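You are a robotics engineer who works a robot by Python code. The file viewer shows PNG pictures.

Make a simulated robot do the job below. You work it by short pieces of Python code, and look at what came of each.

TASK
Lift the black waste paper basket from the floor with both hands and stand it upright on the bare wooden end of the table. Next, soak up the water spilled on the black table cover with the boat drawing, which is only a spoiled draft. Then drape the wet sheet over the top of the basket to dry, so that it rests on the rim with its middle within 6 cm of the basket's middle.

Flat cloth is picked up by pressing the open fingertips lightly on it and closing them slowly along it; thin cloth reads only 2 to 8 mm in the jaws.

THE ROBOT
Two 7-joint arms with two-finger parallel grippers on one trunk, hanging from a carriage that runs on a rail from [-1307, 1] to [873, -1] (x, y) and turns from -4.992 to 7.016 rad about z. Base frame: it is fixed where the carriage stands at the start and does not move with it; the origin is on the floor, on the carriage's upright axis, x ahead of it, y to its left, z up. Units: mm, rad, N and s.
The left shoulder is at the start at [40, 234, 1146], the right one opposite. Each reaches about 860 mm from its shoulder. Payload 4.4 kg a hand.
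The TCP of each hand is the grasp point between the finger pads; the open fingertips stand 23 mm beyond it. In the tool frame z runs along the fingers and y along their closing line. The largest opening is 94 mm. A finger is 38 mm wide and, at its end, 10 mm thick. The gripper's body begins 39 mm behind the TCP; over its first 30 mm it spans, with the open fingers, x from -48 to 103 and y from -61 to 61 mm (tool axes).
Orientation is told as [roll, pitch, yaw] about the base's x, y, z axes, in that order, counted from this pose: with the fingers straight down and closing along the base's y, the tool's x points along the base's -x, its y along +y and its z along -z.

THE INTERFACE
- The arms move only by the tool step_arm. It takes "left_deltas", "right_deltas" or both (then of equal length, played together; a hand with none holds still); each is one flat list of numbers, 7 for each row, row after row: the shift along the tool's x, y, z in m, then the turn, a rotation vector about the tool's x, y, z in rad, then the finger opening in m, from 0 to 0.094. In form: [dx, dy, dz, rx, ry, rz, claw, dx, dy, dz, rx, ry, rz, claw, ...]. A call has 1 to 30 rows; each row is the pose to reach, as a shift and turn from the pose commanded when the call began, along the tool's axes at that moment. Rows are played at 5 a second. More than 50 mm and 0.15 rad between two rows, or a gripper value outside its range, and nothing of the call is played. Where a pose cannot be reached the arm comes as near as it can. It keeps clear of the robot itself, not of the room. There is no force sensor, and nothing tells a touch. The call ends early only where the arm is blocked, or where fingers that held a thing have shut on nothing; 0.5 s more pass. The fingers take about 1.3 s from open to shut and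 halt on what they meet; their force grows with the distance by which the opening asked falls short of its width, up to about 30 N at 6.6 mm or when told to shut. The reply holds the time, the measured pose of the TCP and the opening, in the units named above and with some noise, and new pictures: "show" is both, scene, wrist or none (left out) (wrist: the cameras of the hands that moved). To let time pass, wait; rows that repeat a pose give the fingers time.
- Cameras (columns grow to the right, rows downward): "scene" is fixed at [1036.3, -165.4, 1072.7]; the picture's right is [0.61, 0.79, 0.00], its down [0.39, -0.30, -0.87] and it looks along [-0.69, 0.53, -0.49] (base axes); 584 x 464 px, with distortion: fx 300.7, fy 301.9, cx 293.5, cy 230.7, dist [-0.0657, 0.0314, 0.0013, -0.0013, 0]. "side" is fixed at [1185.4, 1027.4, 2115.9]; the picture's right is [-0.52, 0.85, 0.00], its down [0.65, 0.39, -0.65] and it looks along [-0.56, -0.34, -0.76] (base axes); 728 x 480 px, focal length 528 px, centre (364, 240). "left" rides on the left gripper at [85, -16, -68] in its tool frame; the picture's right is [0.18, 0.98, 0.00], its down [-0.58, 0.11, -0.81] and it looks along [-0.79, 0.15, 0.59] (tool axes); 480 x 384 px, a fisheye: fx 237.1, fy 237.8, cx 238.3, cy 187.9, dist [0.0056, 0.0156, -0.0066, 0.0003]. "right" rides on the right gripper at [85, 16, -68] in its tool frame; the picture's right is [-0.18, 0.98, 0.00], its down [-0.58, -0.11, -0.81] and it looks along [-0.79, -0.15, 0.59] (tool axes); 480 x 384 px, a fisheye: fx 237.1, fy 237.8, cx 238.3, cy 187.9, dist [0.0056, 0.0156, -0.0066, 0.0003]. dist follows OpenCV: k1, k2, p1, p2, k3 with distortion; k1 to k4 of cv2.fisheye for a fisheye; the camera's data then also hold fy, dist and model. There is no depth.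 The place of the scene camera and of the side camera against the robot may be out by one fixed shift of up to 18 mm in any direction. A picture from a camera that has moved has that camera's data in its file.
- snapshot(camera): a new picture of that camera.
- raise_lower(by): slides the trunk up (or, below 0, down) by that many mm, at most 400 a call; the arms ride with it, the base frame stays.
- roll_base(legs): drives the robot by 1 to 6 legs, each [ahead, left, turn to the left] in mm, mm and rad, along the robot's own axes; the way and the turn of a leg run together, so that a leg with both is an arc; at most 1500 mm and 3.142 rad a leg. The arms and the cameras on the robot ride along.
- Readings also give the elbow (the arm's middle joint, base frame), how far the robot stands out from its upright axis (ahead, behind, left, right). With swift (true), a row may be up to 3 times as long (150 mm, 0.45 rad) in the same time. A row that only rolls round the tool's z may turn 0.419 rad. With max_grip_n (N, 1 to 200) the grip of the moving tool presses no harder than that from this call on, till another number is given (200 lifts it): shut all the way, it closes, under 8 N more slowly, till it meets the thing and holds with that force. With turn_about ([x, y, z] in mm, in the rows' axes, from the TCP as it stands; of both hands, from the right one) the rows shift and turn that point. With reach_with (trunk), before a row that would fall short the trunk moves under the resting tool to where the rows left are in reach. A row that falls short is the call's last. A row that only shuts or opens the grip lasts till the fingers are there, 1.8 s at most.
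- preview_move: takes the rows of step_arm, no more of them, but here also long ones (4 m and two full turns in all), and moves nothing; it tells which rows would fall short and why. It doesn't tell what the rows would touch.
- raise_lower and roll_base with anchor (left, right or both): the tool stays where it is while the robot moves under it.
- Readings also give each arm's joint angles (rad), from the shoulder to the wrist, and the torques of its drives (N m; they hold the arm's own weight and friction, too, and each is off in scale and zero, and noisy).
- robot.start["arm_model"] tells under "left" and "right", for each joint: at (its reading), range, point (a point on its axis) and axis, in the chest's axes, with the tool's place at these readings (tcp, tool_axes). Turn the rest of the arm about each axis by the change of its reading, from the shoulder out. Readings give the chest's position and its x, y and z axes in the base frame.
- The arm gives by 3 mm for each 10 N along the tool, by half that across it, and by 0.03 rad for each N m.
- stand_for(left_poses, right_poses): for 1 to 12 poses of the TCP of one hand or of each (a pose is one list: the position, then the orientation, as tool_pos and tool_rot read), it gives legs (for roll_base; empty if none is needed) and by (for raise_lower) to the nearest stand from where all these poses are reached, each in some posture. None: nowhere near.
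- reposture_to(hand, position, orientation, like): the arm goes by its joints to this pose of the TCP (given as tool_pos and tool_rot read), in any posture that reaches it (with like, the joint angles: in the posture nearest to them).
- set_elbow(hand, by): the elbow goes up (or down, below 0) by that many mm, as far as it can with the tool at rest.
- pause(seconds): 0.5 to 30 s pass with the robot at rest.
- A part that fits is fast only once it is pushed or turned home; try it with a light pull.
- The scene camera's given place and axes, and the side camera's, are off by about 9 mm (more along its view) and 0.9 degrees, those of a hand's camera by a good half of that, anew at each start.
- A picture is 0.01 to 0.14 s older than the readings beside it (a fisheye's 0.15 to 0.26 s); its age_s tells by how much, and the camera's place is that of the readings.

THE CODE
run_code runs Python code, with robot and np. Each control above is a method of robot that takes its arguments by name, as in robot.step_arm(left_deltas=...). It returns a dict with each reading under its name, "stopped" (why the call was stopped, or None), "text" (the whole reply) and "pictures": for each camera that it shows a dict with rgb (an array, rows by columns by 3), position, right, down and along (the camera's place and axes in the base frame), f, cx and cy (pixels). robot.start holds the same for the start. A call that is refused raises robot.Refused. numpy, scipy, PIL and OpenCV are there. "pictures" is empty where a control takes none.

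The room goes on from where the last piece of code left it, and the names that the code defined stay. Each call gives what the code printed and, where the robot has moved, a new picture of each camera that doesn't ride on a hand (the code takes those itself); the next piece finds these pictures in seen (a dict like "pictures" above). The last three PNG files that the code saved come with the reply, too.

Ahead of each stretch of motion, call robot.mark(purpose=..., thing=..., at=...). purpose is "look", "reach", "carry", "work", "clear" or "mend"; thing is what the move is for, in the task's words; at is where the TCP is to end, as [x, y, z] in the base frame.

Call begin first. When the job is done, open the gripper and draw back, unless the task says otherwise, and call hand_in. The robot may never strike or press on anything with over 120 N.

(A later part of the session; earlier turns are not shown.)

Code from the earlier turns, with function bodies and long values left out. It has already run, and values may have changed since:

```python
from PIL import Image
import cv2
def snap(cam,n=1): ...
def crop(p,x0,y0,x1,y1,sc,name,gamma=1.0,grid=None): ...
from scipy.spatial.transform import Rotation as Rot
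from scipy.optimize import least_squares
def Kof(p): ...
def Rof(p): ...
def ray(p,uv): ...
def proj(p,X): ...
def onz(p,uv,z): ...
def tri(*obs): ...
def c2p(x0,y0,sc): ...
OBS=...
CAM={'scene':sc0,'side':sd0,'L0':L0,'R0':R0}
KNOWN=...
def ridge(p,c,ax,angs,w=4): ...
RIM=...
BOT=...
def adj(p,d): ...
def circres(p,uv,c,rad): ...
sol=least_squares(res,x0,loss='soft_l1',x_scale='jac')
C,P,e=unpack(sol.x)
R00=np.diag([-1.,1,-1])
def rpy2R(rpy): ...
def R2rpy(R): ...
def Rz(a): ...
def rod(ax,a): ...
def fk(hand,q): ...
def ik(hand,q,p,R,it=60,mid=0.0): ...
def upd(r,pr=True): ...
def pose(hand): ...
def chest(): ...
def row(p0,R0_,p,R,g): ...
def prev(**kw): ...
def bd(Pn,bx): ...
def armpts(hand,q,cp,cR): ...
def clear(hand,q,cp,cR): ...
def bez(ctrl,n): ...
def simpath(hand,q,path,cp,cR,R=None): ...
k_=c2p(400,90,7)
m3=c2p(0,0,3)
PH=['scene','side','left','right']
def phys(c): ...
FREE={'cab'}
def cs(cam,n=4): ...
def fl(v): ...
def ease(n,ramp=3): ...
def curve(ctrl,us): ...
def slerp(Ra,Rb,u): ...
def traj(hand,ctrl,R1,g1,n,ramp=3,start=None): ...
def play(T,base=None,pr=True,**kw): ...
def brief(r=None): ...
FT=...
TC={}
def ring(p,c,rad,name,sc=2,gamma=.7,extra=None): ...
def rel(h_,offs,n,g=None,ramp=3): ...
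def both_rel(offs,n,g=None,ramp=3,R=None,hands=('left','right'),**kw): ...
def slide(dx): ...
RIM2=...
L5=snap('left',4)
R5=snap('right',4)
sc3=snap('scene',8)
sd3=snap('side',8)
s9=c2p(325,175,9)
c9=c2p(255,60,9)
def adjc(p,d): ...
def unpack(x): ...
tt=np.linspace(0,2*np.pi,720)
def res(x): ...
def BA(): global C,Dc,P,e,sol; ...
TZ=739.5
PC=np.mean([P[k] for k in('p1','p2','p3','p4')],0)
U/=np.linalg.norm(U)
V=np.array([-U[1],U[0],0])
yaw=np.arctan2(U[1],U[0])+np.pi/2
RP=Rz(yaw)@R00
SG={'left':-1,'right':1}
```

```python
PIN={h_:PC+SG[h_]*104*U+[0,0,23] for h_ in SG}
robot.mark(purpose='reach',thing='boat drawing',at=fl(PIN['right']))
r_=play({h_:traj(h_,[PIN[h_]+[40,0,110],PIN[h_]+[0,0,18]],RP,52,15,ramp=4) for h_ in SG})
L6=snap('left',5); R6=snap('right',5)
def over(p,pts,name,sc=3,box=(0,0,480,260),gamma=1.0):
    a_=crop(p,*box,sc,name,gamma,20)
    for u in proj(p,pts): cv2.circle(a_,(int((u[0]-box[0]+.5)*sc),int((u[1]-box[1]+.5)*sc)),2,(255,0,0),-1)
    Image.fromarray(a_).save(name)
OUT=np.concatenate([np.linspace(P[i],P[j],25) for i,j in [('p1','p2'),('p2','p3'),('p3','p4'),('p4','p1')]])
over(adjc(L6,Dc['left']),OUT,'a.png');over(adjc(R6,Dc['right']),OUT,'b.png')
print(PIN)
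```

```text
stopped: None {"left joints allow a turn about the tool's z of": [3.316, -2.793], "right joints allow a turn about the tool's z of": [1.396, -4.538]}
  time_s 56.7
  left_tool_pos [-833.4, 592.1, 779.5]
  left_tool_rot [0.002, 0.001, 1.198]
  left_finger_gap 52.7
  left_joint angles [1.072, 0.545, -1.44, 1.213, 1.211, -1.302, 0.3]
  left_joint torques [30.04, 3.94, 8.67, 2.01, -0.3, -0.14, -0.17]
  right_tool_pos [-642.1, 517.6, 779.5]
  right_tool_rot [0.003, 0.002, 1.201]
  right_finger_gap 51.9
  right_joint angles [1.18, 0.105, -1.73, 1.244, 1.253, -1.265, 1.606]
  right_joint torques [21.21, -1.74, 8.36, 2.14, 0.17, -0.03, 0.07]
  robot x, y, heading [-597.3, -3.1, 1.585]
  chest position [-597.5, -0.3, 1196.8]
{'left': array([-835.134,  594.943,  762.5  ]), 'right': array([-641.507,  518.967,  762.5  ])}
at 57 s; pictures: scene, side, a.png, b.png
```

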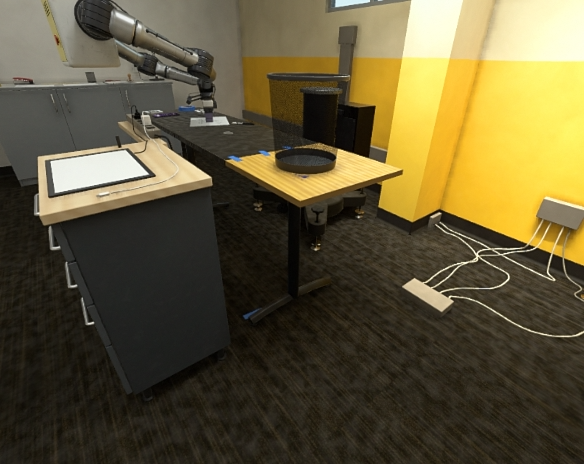

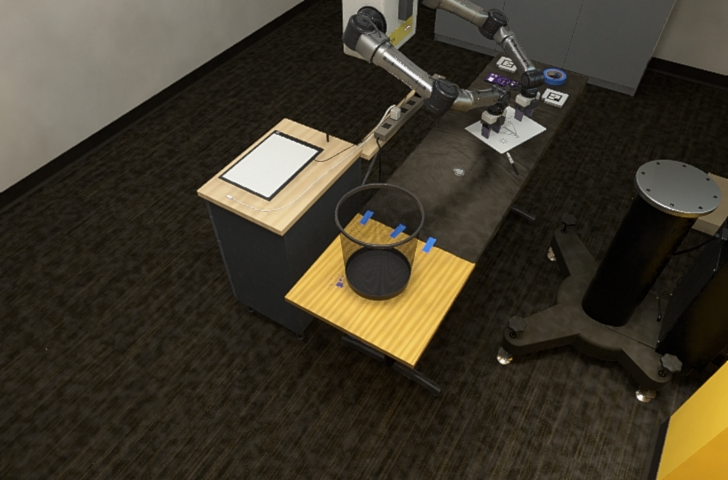

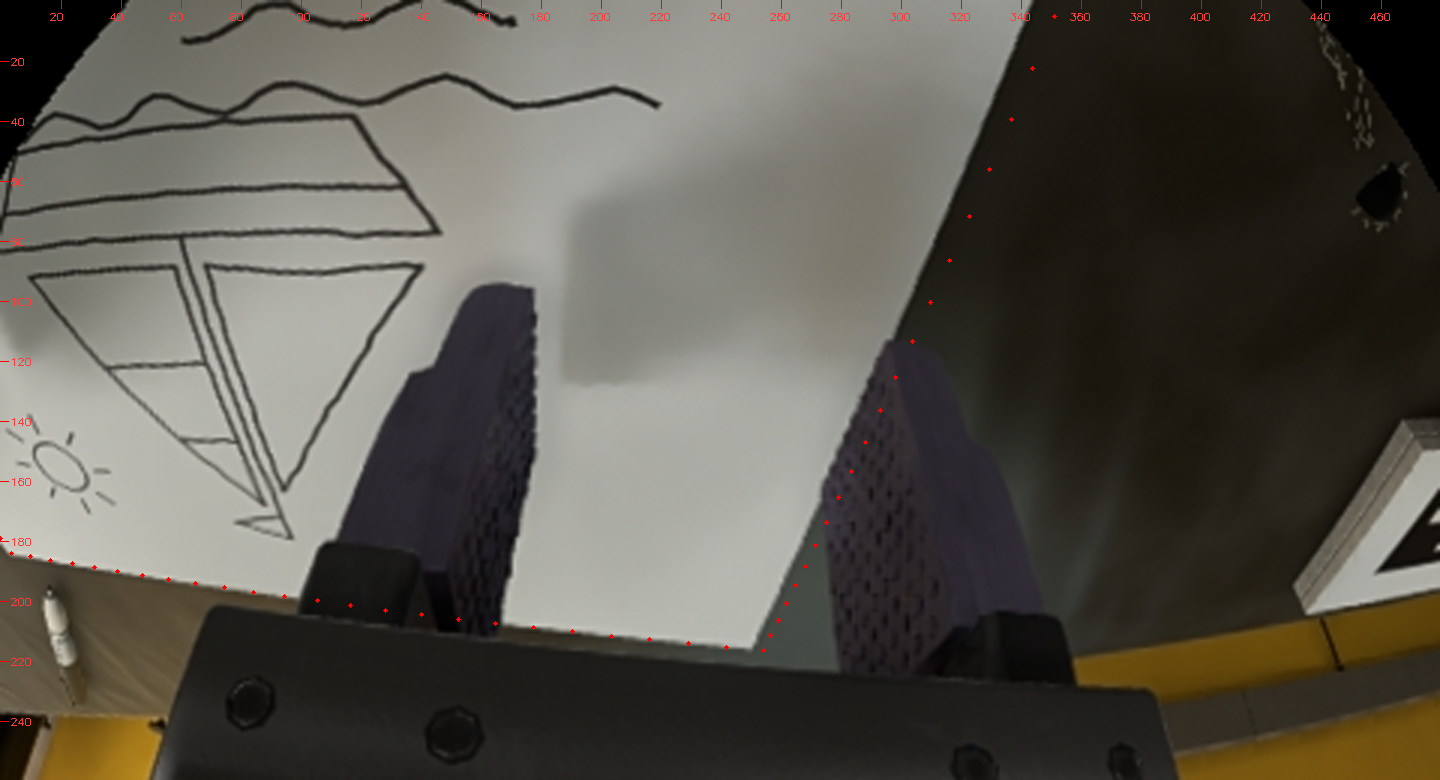

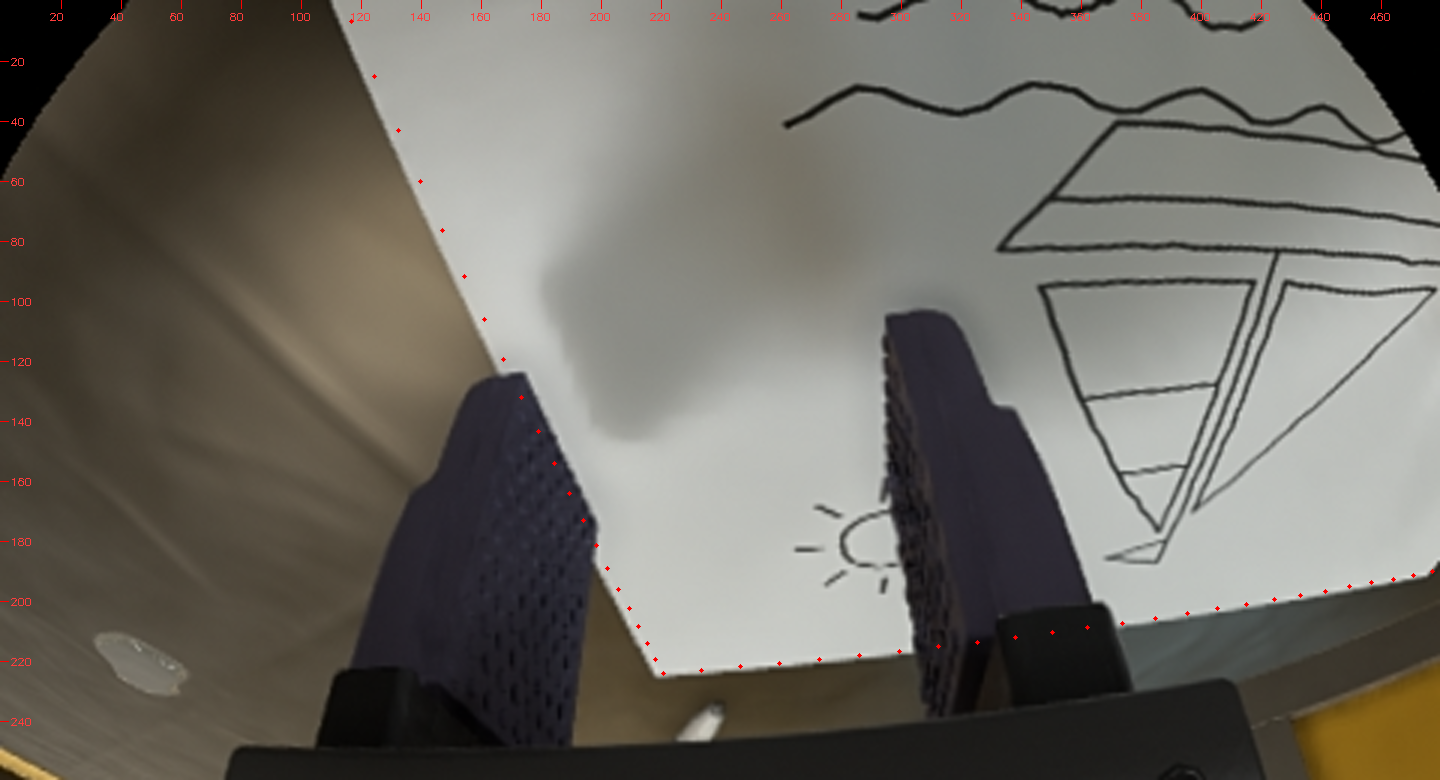

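```python
CAM.update(L6=L6,R6=R6)
OBS['s1']={'L6':m3(29,277),'R6':m3(1040,286),'L5':m3(1076,243)}
OBS['s2']={'L6':m3(423,266),'R6':m3(1437,289),'L5':m3(1178,347)}
OBS['s3']={'L6':m3(181,237),'R6':m3(1278,251)}
OBS['s4']={'L6':m3(292,539),'R6':m3(1158,562),'L5':m3(1015,395)}
OBS['s5']={'L6':m3(107,369),'R6':m3(1086,399),'L5':m3(1056,292)}
OBS['s6']={'L6':m3(441,233),'L5':m3(1188,343)}
OBS['s7']={'R6':m3(998,250),'L5':m3(1075,224)}
OBS['sun']['L6']=m3(60,465); OBS['p3']['L6']=m3(752,649); OBS['p2']['R6']=m3(656,677)
BA()
print([np.linalg.norm(P[i]-P[j]).round(1) for i,j in [('p1','p2'),('p2','p3'),('p3','p4'),('p4','p1')]])
for k in ('s1','s2','s3','s4','s5'): print(k,tri(*[(C[c],OBS[k][c]) for c in('L6','R6')]))
print('L edge',(onz(C['L6'],[m3(1032,2),m3(960,180),m3(895,330),m3(752,649)],e[0])-pose('left')[0])@np.c_[U,V])
print('R edge',(onz(C['R6'],[m3(331,2),m3(412,190),m3(495,362),m3(656,677)],e[0])-pose('right')[0])@np.c_[U,V])
```

```text
62.22502731446676 454 2.776456547286948
scene [ -8.311  11.555 -10.524] [-0.861  0.401 -0.926] [-0.004 -0.045 -0.137]
side [-14.514   2.575   4.456] [ 1.106  0.063 -0.035] [-0.003  0.067  0.085]
left [3.726 3.92  6.335] [-0.409 -0.325  0.03 ] [ 0.002  0.026 -0.663]
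right [-0.548 -2.811 13.871] [-0.005 -0.386 -0.115] [-0.003  0.813 -0.182]
{'A': [480.5, 281.1, 738.1], 'B': [479.4, 747.5, 737.4], 'C': [36.0, 281.8, 738.3], 'D': [35.1, 748.7, 738.3], 'stain': [348.5, 404.6, 739.0], 't2': [40.0, 451.4, 737.8], 't3': [40.2, 576.3, 738.3], 'cab': [281.6, 122.8, 776.9], 'p1': [-644.0, 403.5, 738.4], 'p2': [-564.5, 606.0, 739.1], 'p3': [-826.4, 709.4, 738.5], 'p4': [-907.5, 506.9, 738.6], 'mk': [-468.1, 709.7, 744.1], 't1': [41.0, 321.4, 738.4], 'pud': [-374.3, 502.3, 738.6], 'sun': [-648.7, 580.0, 738.6], 's1': [-697.8, 530.4, 738.6], 's2': [-790.6, 565.7, 738.5], 's3': [-745.5, 541.7, 738.3], 's4': [-711.4, 629.1, 738.8], 's5': [-700.4, 560.1, 738.8], 's6': [-796.6, 560.6, 738.3], 's7': [-693.0, 520.4, 738.7]}
[ 738.48   548.258  287.632  280.741  126.628  105.107  246.236  490.949 1021.531] [0.752 0.832 0.797 1.368 0.316 2.089 0.874 0.801 0.992]
[np.float64(217.5), np.float64(281.5), np.float64(218.1), np.float64(283.0)]
s1 (array([-697.7,  530.4,  738.5]), [0.0, 0.0])
s2 (array([-790.6,  565.8,  738.4]), [0.1, 0.1])
s3 (array([-745.5,  541.7,  738.3]), [0.0, 0.0])
s4 (array([-711.4,  629. ,  738.9]), [0.2, 0.2])
s5 (array([-700.3,  560.2,  738.8]), [0.1, 0.1])
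L edge [[-36.841 -71.966]
 [-36.736 -40.413]
 [-36.382  -8.749]
 [-36.141 111.362]]
R edge [[ 39.247 -75.867]
 [ 39.531 -43.633]
 [ 39.375  -8.097]
 [ 40.616 112.309]]
at 57 s; pictures: none, as the robot has not moved
```

```python
TZ=738.5
CMD={h_:(pose(h_)[0].copy(),RP.copy()) for h_ in SG}
def go(T,**kw):
    r=play(T,{h_:CMD[h_] for h_ in T},**kw)
    for h_,W in T.items(): CMD[h_]=(np.array(W[-1][0],float),W[-1][1]); print(h_,'meas-cmd',(pose(h_)[0]-CMD[h_][0]).round(1))
    return r
def tj(h_,ctrl,R1,g1,n,ramp=3): return traj(h_,ctrl,R1,g1,n,ramp,start=CMD[h_])
p0=CMD['right'][0]; p1=p0+2*U; p1[2]=760.0
r_=go({'right':[(p0+(p1-p0)*u,RP,52) for u in(.3,.62,.85,1)]})
R7=cs('right',3); crop(R7,0,0,480,260,3,'b.png',1,20);
```

```text
stopped: None {"right joints allow a turn about the tool's z of": [1.92, -4.538]}
  time_s 57.9
  left_tool_pos [-833.4, 592.5, 779.6]
  left_tool_rot [0.002, 0.001, 1.198]
  left_finger_gap 52.7
  left_joint angles [1.072, 0.545, -1.44, 1.211, 1.211, -1.302, 0.3]
  left_joint torques [28.96, 3.27, 8.46, 1.85, -0.23, -0.17, -0.2]
  right_tool_pos [-641.3, 519.6, 763.5]
  right_tool_rot [-0.001, 0.002, 1.2]
  right_finger_gap 51.7
  right_joint angles [1.154, 0.091, -1.735, 1.204, 1.239, -1.246, 1.588]
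  right_joint torques [17.05, -0.15, 5.54, 1.32, -0.08, 0.36, 0.02]
  robot x, y, heading [-597.3, -3.1, 1.585]
  chest position [-597.4, -0.1, 1196.9]
right meas-cmd [-1.1  2.7  3.5]
at 58 s; pictures: scene, side, b.png
```

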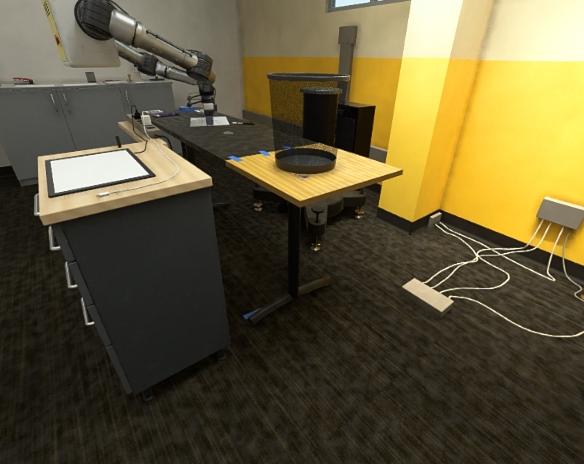

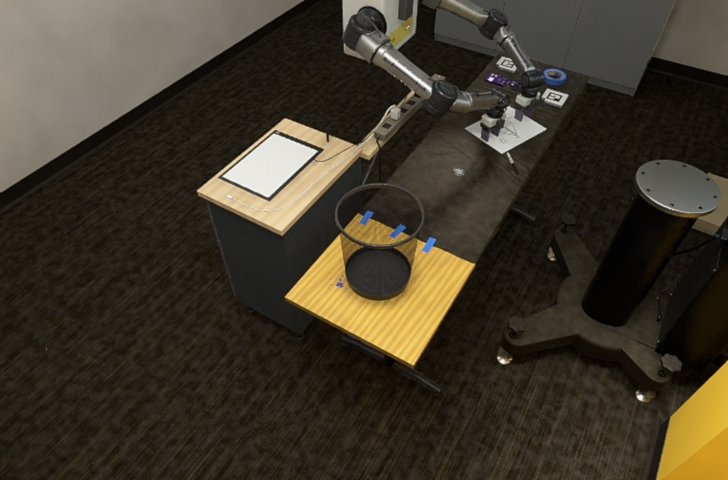

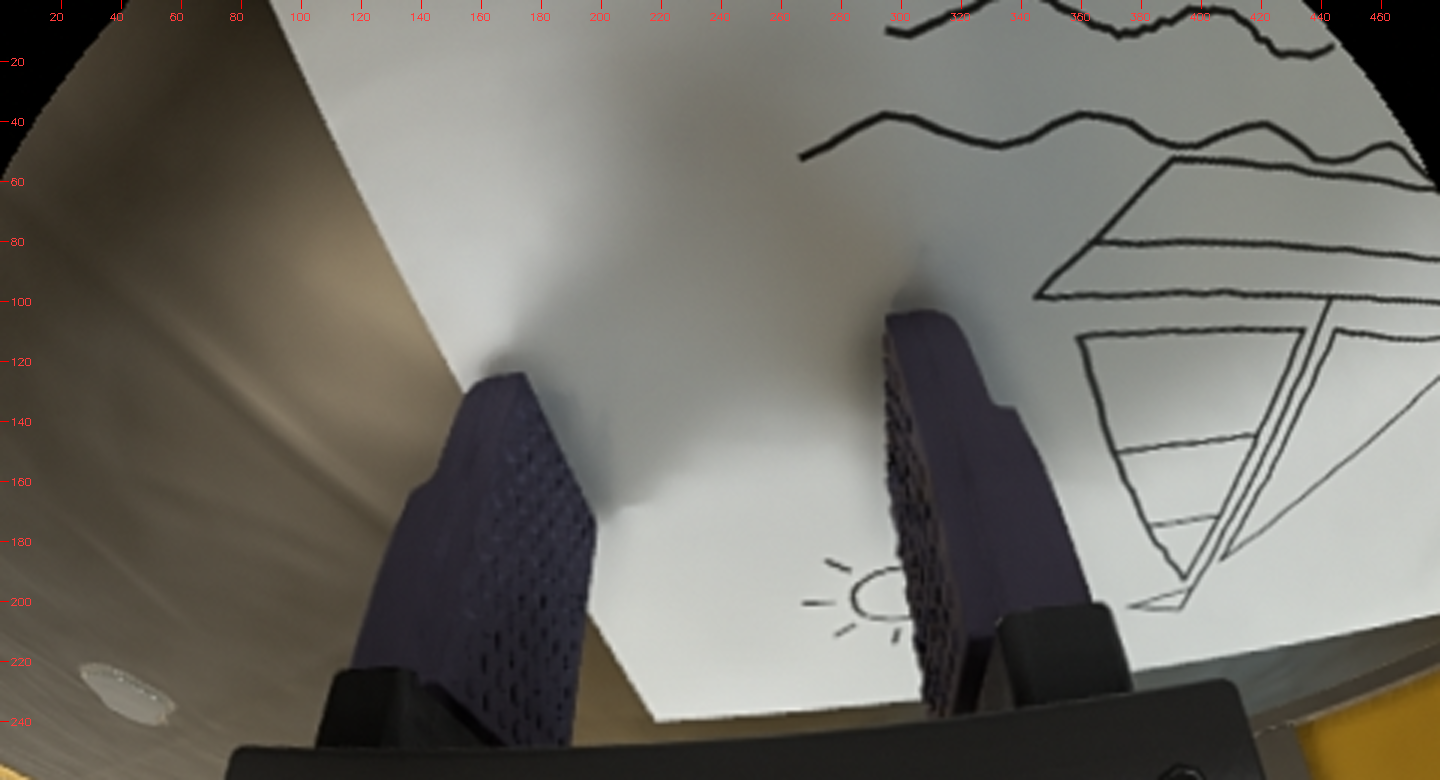

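```python
p1=CMD['right'][0]
r_=go({'right':[(p1+[0,0,0.5],RP,g) for g in (47,42,37,32,27,22,17,12,6,0,0)]})
R7=cs('right',3); crop(R7,0,0,480,260,3,'b.png',1,20); L7=cs('left',3); crop(L7,0,0,480,260,3,'a.png',1,20); crop(cs('side',5),440,70,570,190,8,'c.png',1,20);
```

```text
stopped: None {"right joints allow a turn about the tool's z of": [1.92, -4.538]}
  time_s 61.9
  left_tool_pos [-833.7, 592.5, 779.8]
  left_tool_rot [0.002, 0.001, 1.198]
  left_finger_gap 52.7
  left_joint angles [1.072, 0.545, -1.44, 1.213, 1.211, -1.302, 0.3]
  left_joint torques [29.45, 3.58, 8.7, 1.97, -0.24, -0.19, -0.27]
  right_tool_pos [-641.7, 519.0, 763.6]
  right_tool_rot [0.003, -0.001, 1.194]
  right_finger_gap 1.6
  right_joint angles [1.152, 0.093, -1.731, 1.204, 1.236, -1.246, 1.592]
  right_joint torques [17.05, -0.91, 5.6, 1.33, 0.02, -0.07, 0.0]
  robot x, y, heading [-597.3, -3.1, 1.585]
  chest position [-597.7, -0.1, 1196.8]
right meas-cmd [-1.5  2.1  3.1]
at 62 s; pictures: scene, side, b.png, a.png, c.png
```

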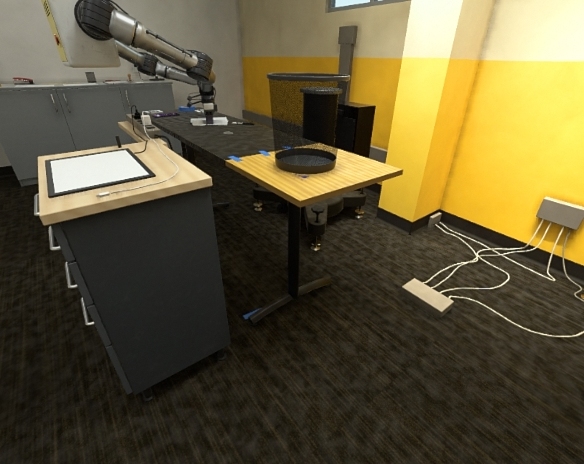

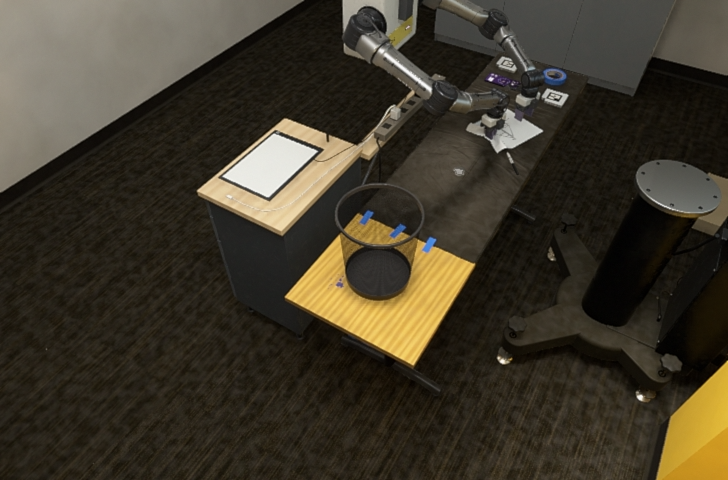

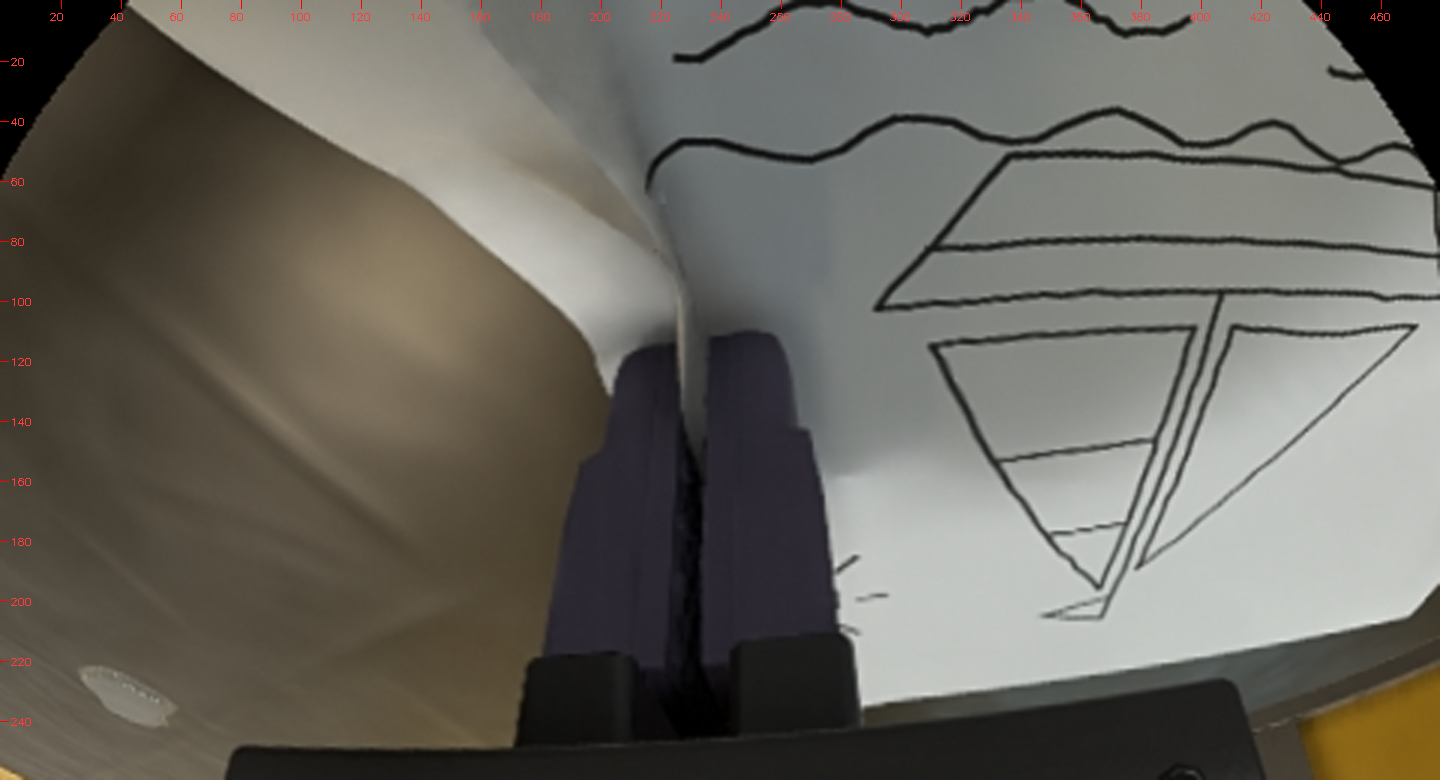

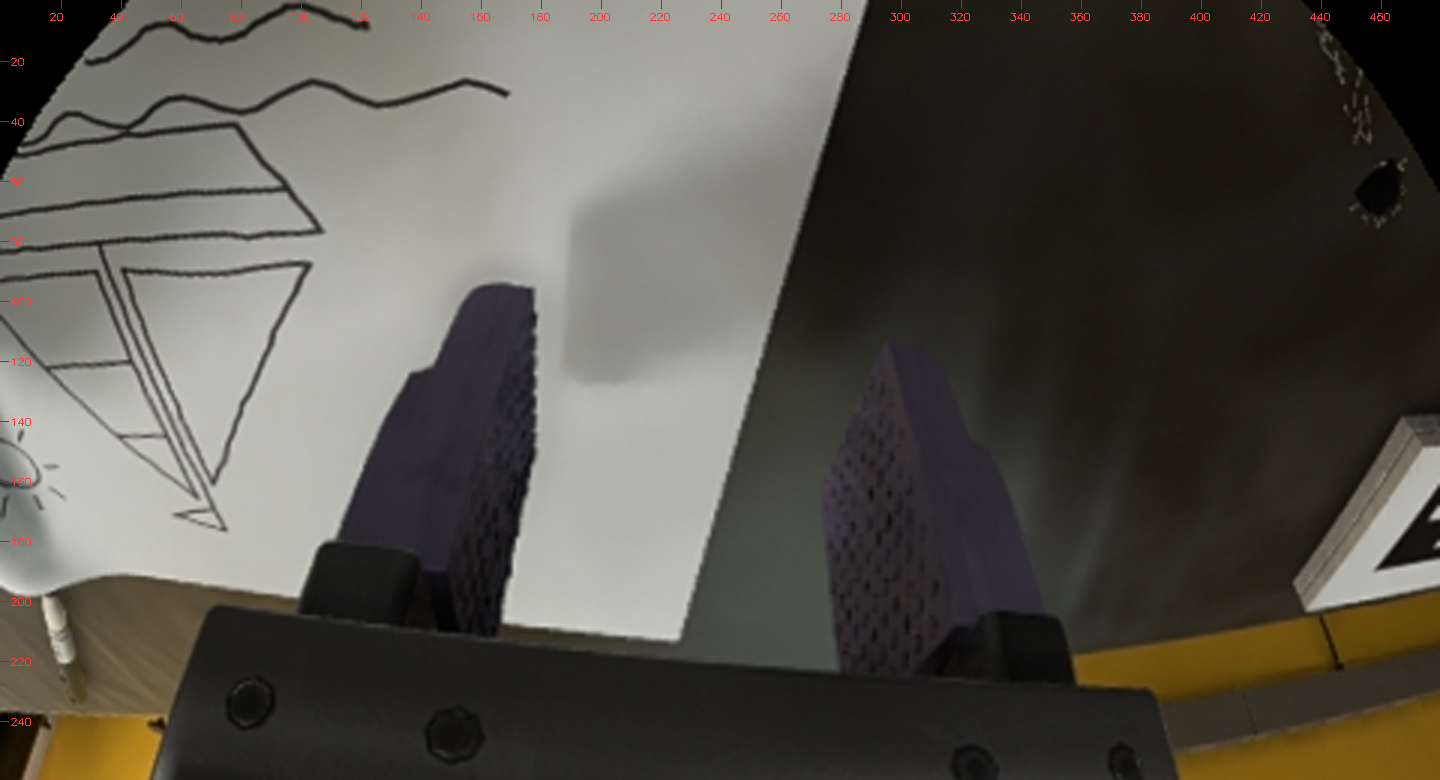

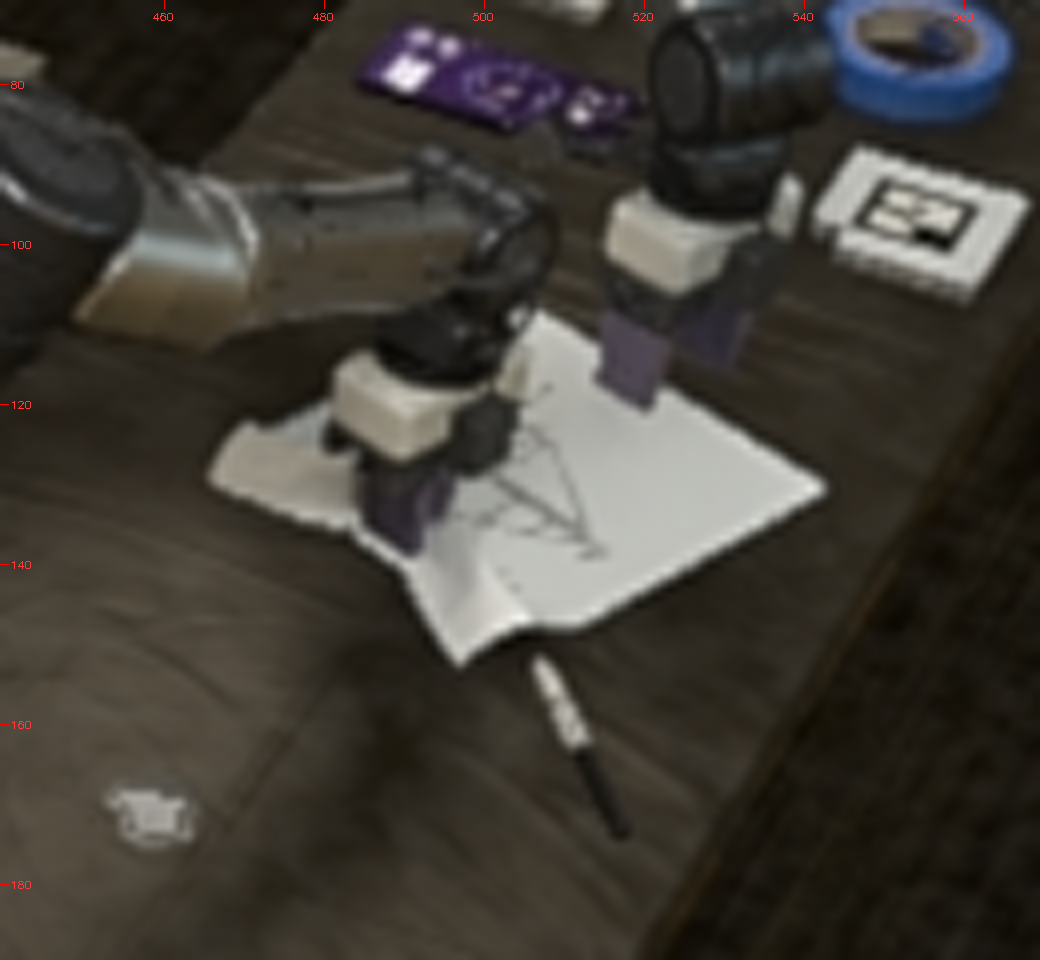

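```python
ed=(onz(L7,[m3(866,2),m3(815,185),m3(752,400),m3(680,642)],TZ)-pose('left')[0])@np.c_[U,V]; print(ed)
sh=ed[:,0].mean()+37; print(sh)
p0=CMD['left'][0]; p1=p0+sh*U+1.5*V; p1[2]=760.3
robot.mark(purpose='reach',thing='boat drawing',at=fl(p1))
r_=go({'left':[(np.r_[(p0+(p1-p0)*u)[:2],p0[2]+(p1[2]-p0[2])*w],RP,52) for u,w in((.3,.12),(.7,.35),(.95,.6),(1,.85),(1,1))]})
L7=cs('left',3); crop(L7,0,0,480,260,3,'a.png',1,20);
print(np.linalg.norm(pose('left')[0]-pose('right')[0]))
```

```text
[[-13.845 -63.94 ]
 [-14.284 -33.221]
 [-14.282  13.892]
 [-13.678 111.631]]
22.977929779884512
stopped: None {"left joints allow a turn about the tool's z of": [3.316, -2.793]}
  time_s 63.8
  left_tool_pos [-811.9, 587.0, 764.2]
  left_tool_rot [0.0, -0.001, 1.198]
  left_finger_gap 49.6
  left_joint angles [1.045, 0.508, -1.443, 1.206, 1.185, -1.286, 0.335]
  left_joint torques [24.76, 2.84, 5.72, -0.37, -0.41, 0.1, -0.24]
  right_tool_pos [-641.9, 519.3, 763.6]
  right_tool_rot [0.003, -0.001, 1.192]
  right_finger_gap 1.6
  right_joint angles [1.152, 0.093, -1.731, 1.203, 1.236, -1.246, 1.592]
  right_joint torques [17.07, -0.93, 5.95, 1.22, 0.01, -0.07, 0.03]
  robot x, y, heading [-597.3, -3.1, 1.585]
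  chest position [-597.9, 0.2, 1196.8]
left meas-cmd [-0.4  1.9  3.9]
182.9853819298143
at 64 s; pictures: scene, side, a.png
```

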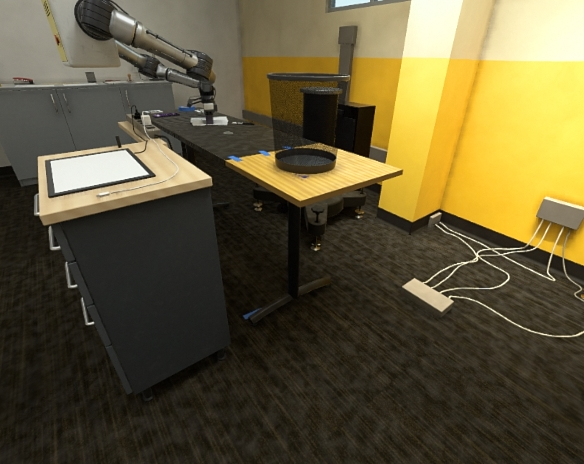

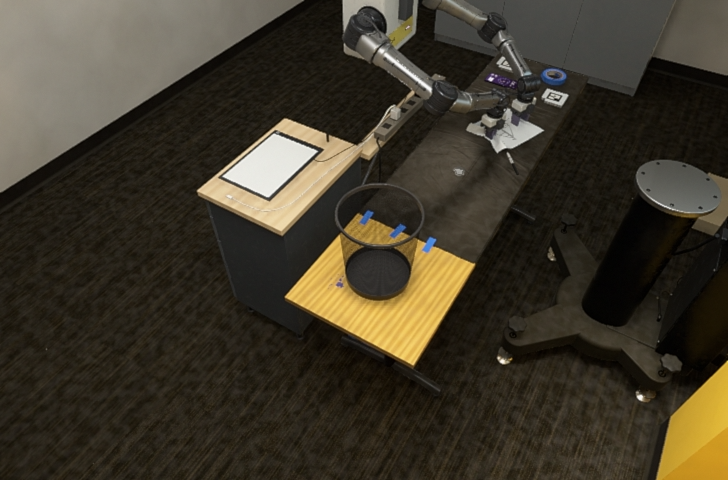

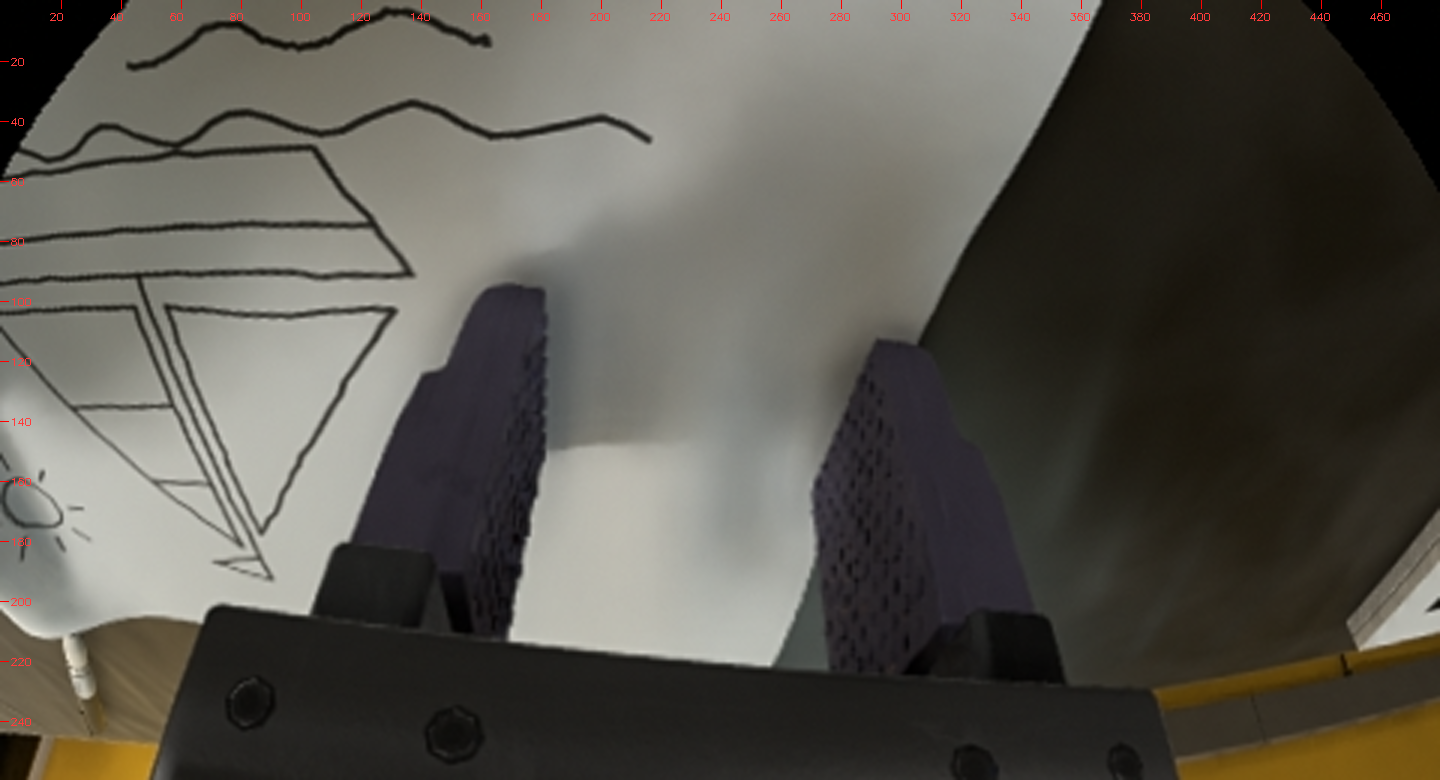

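```python
p1=CMD['left'][0]
gs=(45,40,35,30,25,20,15,10,5,0,0); gp=(49.6,)+gs[:-1]
r_=go({'left':[(p1+[0,0,0.9]+U*min(24.5,(49.6-g0)/2),RP,g) for g,g0 in zip(gs,gp)]})
R7=cs('right',3); crop(R7,0,0,480,260,3,'b.png',1,20); L7=cs('left',3); crop(L7,0,0,480,260,3,'a.png',1,20); crop(cs('side',5),440,70,570,190,8,'c.png',1,20);
print(np.linalg.norm(pose('left')[0]-pose('right')[0]))
```

```text
stopped: None {"left joints allow a turn about the tool's z of": [3.316, -3.491]}
  time_s 66.7
  left_tool_pos [-791.1, 577.9, 764.6]
  left_tool_rot [0.002, -0.005, 1.197]
  left_finger_gap 1.7
  left_joint angles [1.052, 0.489, -1.473, 1.246, 1.176, -1.286, 0.401]
  left_joint torques [24.56, 1.62, 5.75, 1.9, -0.08, -0.13, -0.2]
  right_tool_pos [-642.0, 519.5, 763.6]
  right_tool_rot [0.003, -0.001, 1.192]
  right_finger_gap 1.8
  right_joint angles [1.152, 0.093, -1.731, 1.203, 1.236, -1.244, 1.592]
  right_joint torques [17.82, -0.88, 5.92, 1.96, 0.01, 0.04, 0.1]
  robot x, y, heading [-597.3, -3.1, 1.585]
  chest position [-597.9, -0.3, 1194.6]
left meas-cmd [-2.4  1.7  3.4]
160.13235150961847
at 67 s; pictures: scene, side, b.png, a.png, c.png
```

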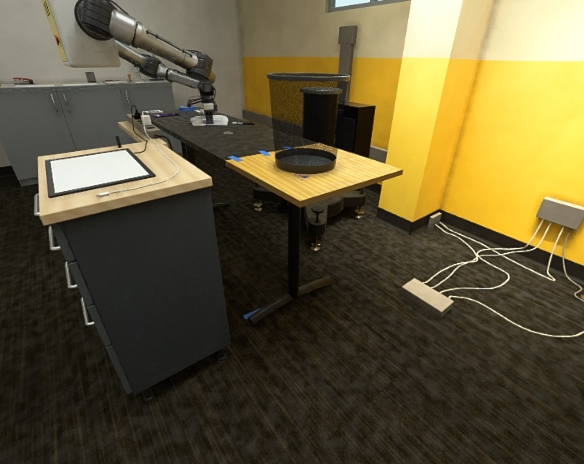

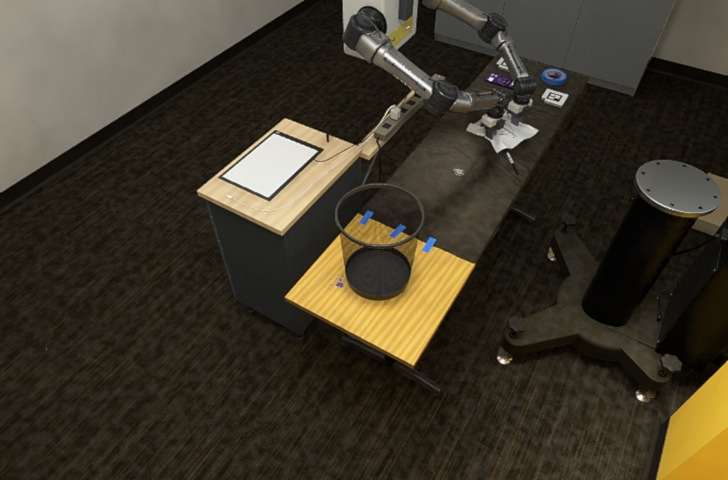

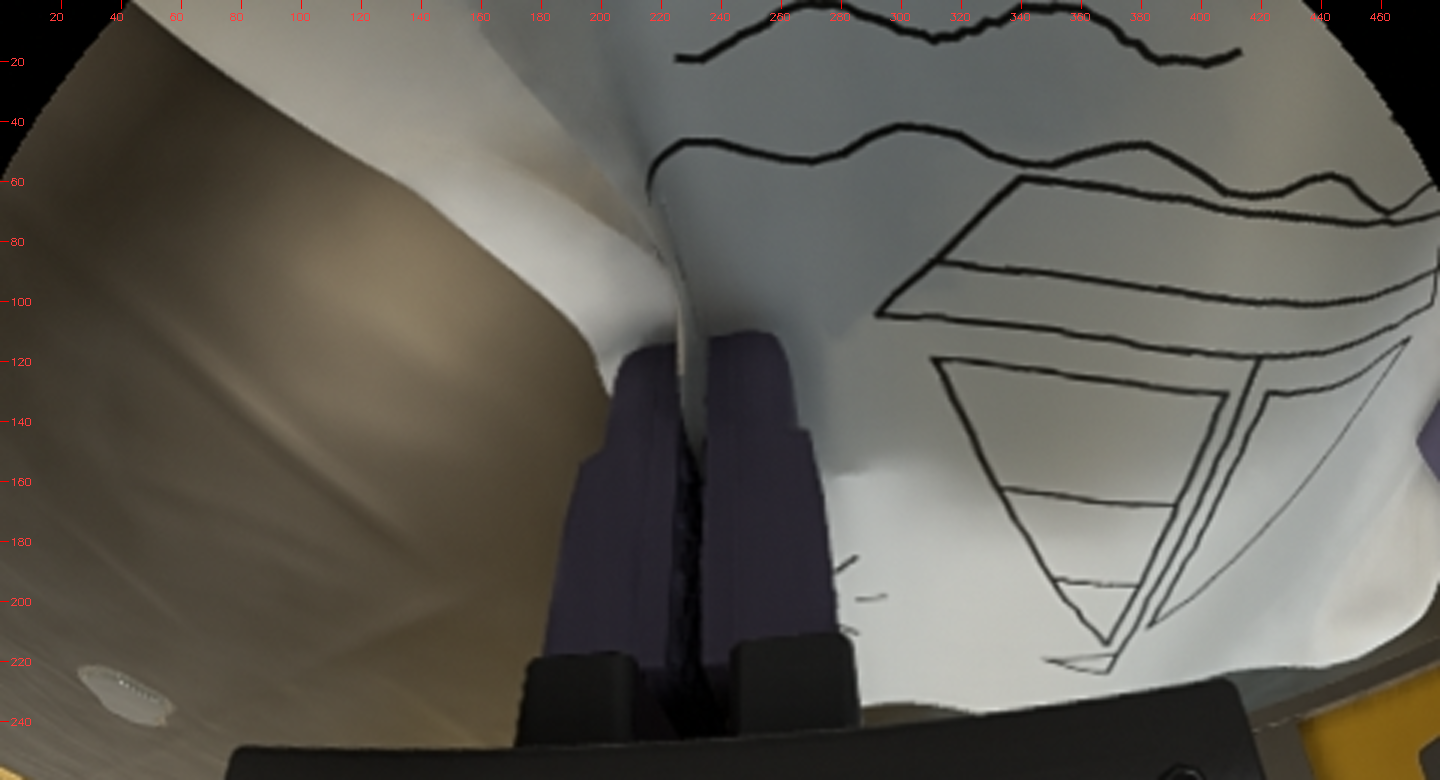

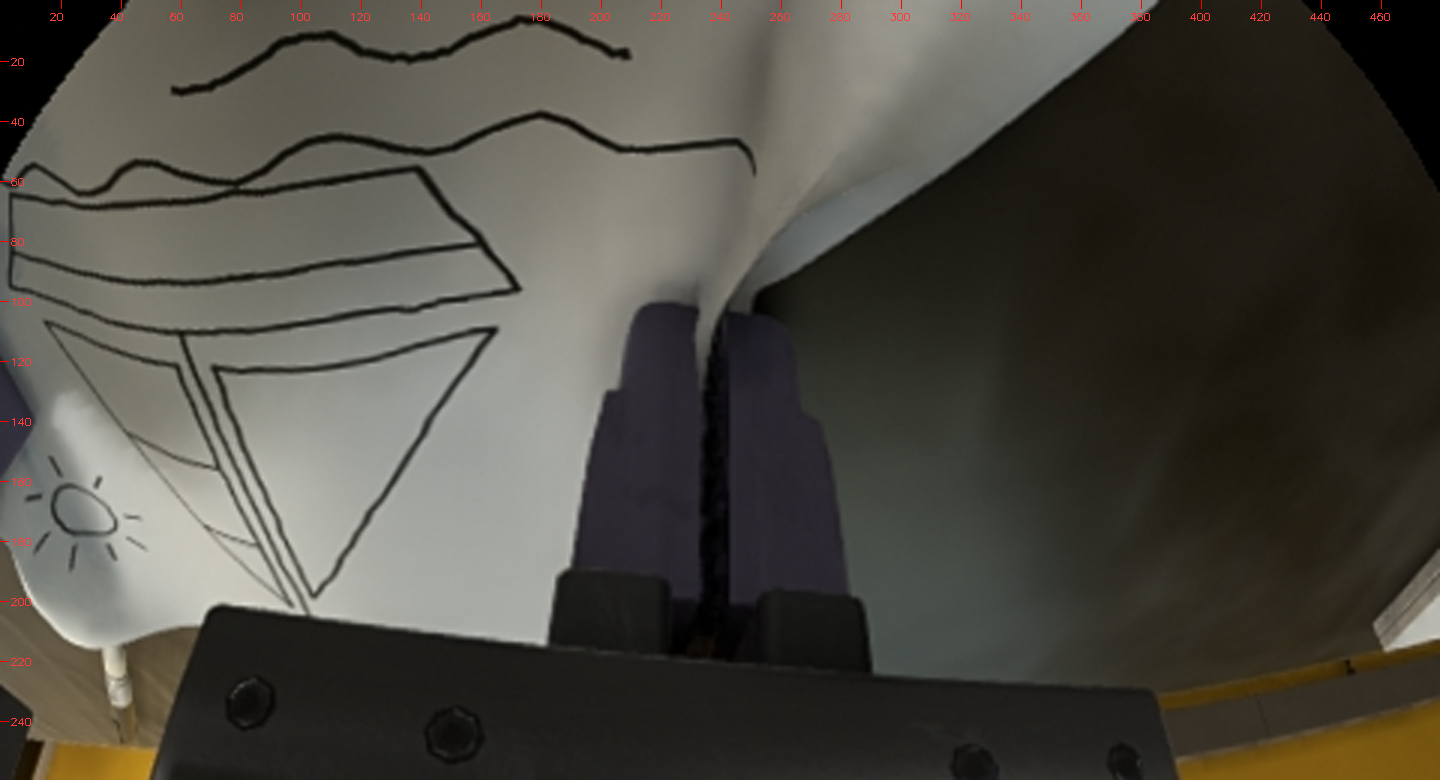

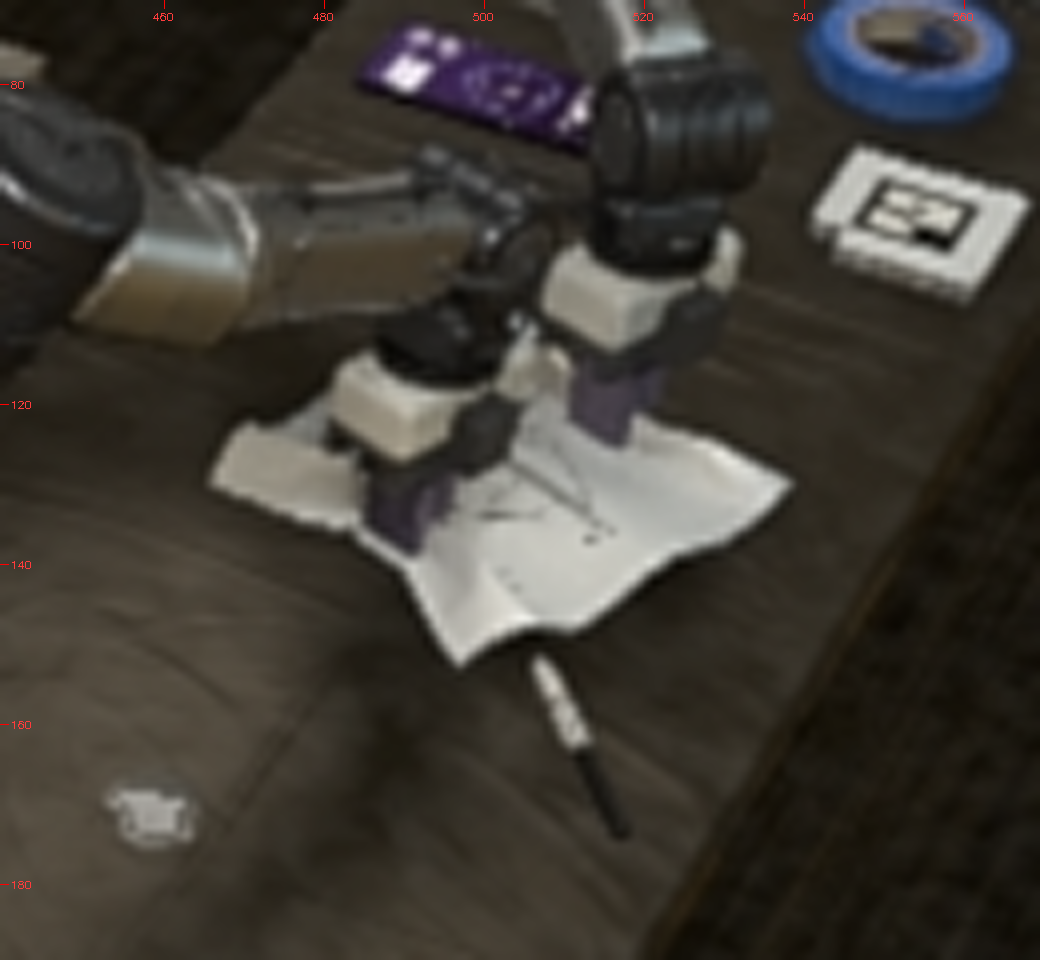

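```python
for nm,l_,r2 in(('s1',(46,322),(932,358)),('s2',(498,329),(1411,338)),('s3',(181,333),(1260,357)),('s5',(131,434),(1001,488))): print(nm,tri((L7,m3(*l_)),(R7,m3(*r2))))
def pair(ctrl,yaw1,half1,n,ramp=3,tilt1=None,g=0,yu=None):
    pl,pr_=CMD['left'][0],CMD['right'][0]; c0=(pl+pr_)/2; dv=(pr_-pl)/2; half0=np.linalg.norm(dv[:2]); yaw0=np.arctan2(dv[1],dv[0])+np.pi/2
    us=ease(n,ramp); Cn=curve([c0]+list(ctrl),us); T={'left':[],'right':[]}
    for c,u in zip(Cn,us):
        w=u if yu is None else yu(u); y=yaw0+(yaw1-yaw0)*w; hf=half0+(half1-half0)*w; Ud=Rz(y)@[0,-1,0]
        for h_ in T:
            R1_=Rz(yaw1)@Rot.from_rotvec([SG[h_]*(tilt1 or 0),0,0]).as_matrix()@R00
            T[h_].append((c+SG[h_]*(hf*Ud+[0,0,dv[2]]),slerp(CMD[h_][1],R1_,w),g))
    return T
c0=(CMD['left'][0]+CMD['right'][0])/2; HF=np.linalg.norm(CMD['left'][0]-CMD['right'][0])/2; print(c0,HF)
PU=P['pud'].copy()
robot.mark(purpose='carry',thing='boat drawing',at=[float(PU[0]+80),float(PU[1]),763.])
T=pair([c0+[0,-10,45],[-660,502,820],[-500,502,820]],np.pi/2,HF+1.5,12,ramp=4,yu=lambda u:min(1,u/0.7))
r_=go(T)
def look(box_side=(410,70,570,210),box_sc=(170,70,290,160)):
    global L7,R7,S7,C7
    R7=cs('right',3); L7=cs('left',3); S7=cs('side',5); C7=cs('scene',6)
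    A_=crop(L7,0,0,480,260,3,'a.png',1,20); B_=crop(R7,0,0,480,260,3,'a.png',1,20); Image.fromarray(np.vstack([A_,B_])).save('a.png')
    crop(S7,*box_side,7,'b.png',1,20); crop(C7,*box_sc,10,'c.png',1,20)
look()
```

```text
s1 (array([-676.4,  521.6,  742.7]), [0.7, 0.7])
s2 (array([-764.1,  555.1,  743.3]), [0.5, 0.5])
s3 (array([-721.8,  531.8,  755.6]), [0.6, 0.6])
s5 (array([-678.1,  551.2,  745.6]), [0.6, 0.6])
[-714.447  546.512  760.85 ] 79.91033854740623
stopped: None {"left joints allow a turn about the tool's z of": [4.189, -2.443], "right joints allow a turn about the tool's z of": [1.92, -4.189]}
  time_s 69.5
  left_tool_pos [-583.4, 502.3, 821.0]
  left_tool_rot [-0.003, 0.002, 1.567]
  left_finger_gap 1.7
  left_joint angles [1.054, 0.188, -1.449, 1.433, 1.068, -1.518, 1.21]
  left_joint torques [28.07, -1.81, 8.87, 3.42, -0.22, -0.18, -0.23]
  right_tool_pos [-418.9, 502.8, 819.4]
  right_tool_rot [0.004, 0.0, 1.568]
  right_finger_gap 1.8
  right_joint angles [1.279, 0.672, -1.777, 1.7, 1.281, -1.22, 1.122]
  right_joint torques [18.57, 2.5, 8.43, 1.89, 0.04, -0.17, 0.1]
  robot x, y, heading [-597.3, -3.1, 1.585]
  chest position [-597.5, -0.5, 1196.1]
left meas-cmd [-2.   0.3  0.7]
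right meas-cmd [-0.3  0.8 -0.3]
at 70 s; pictures: scene, side, a.png, b.png, c.png
```

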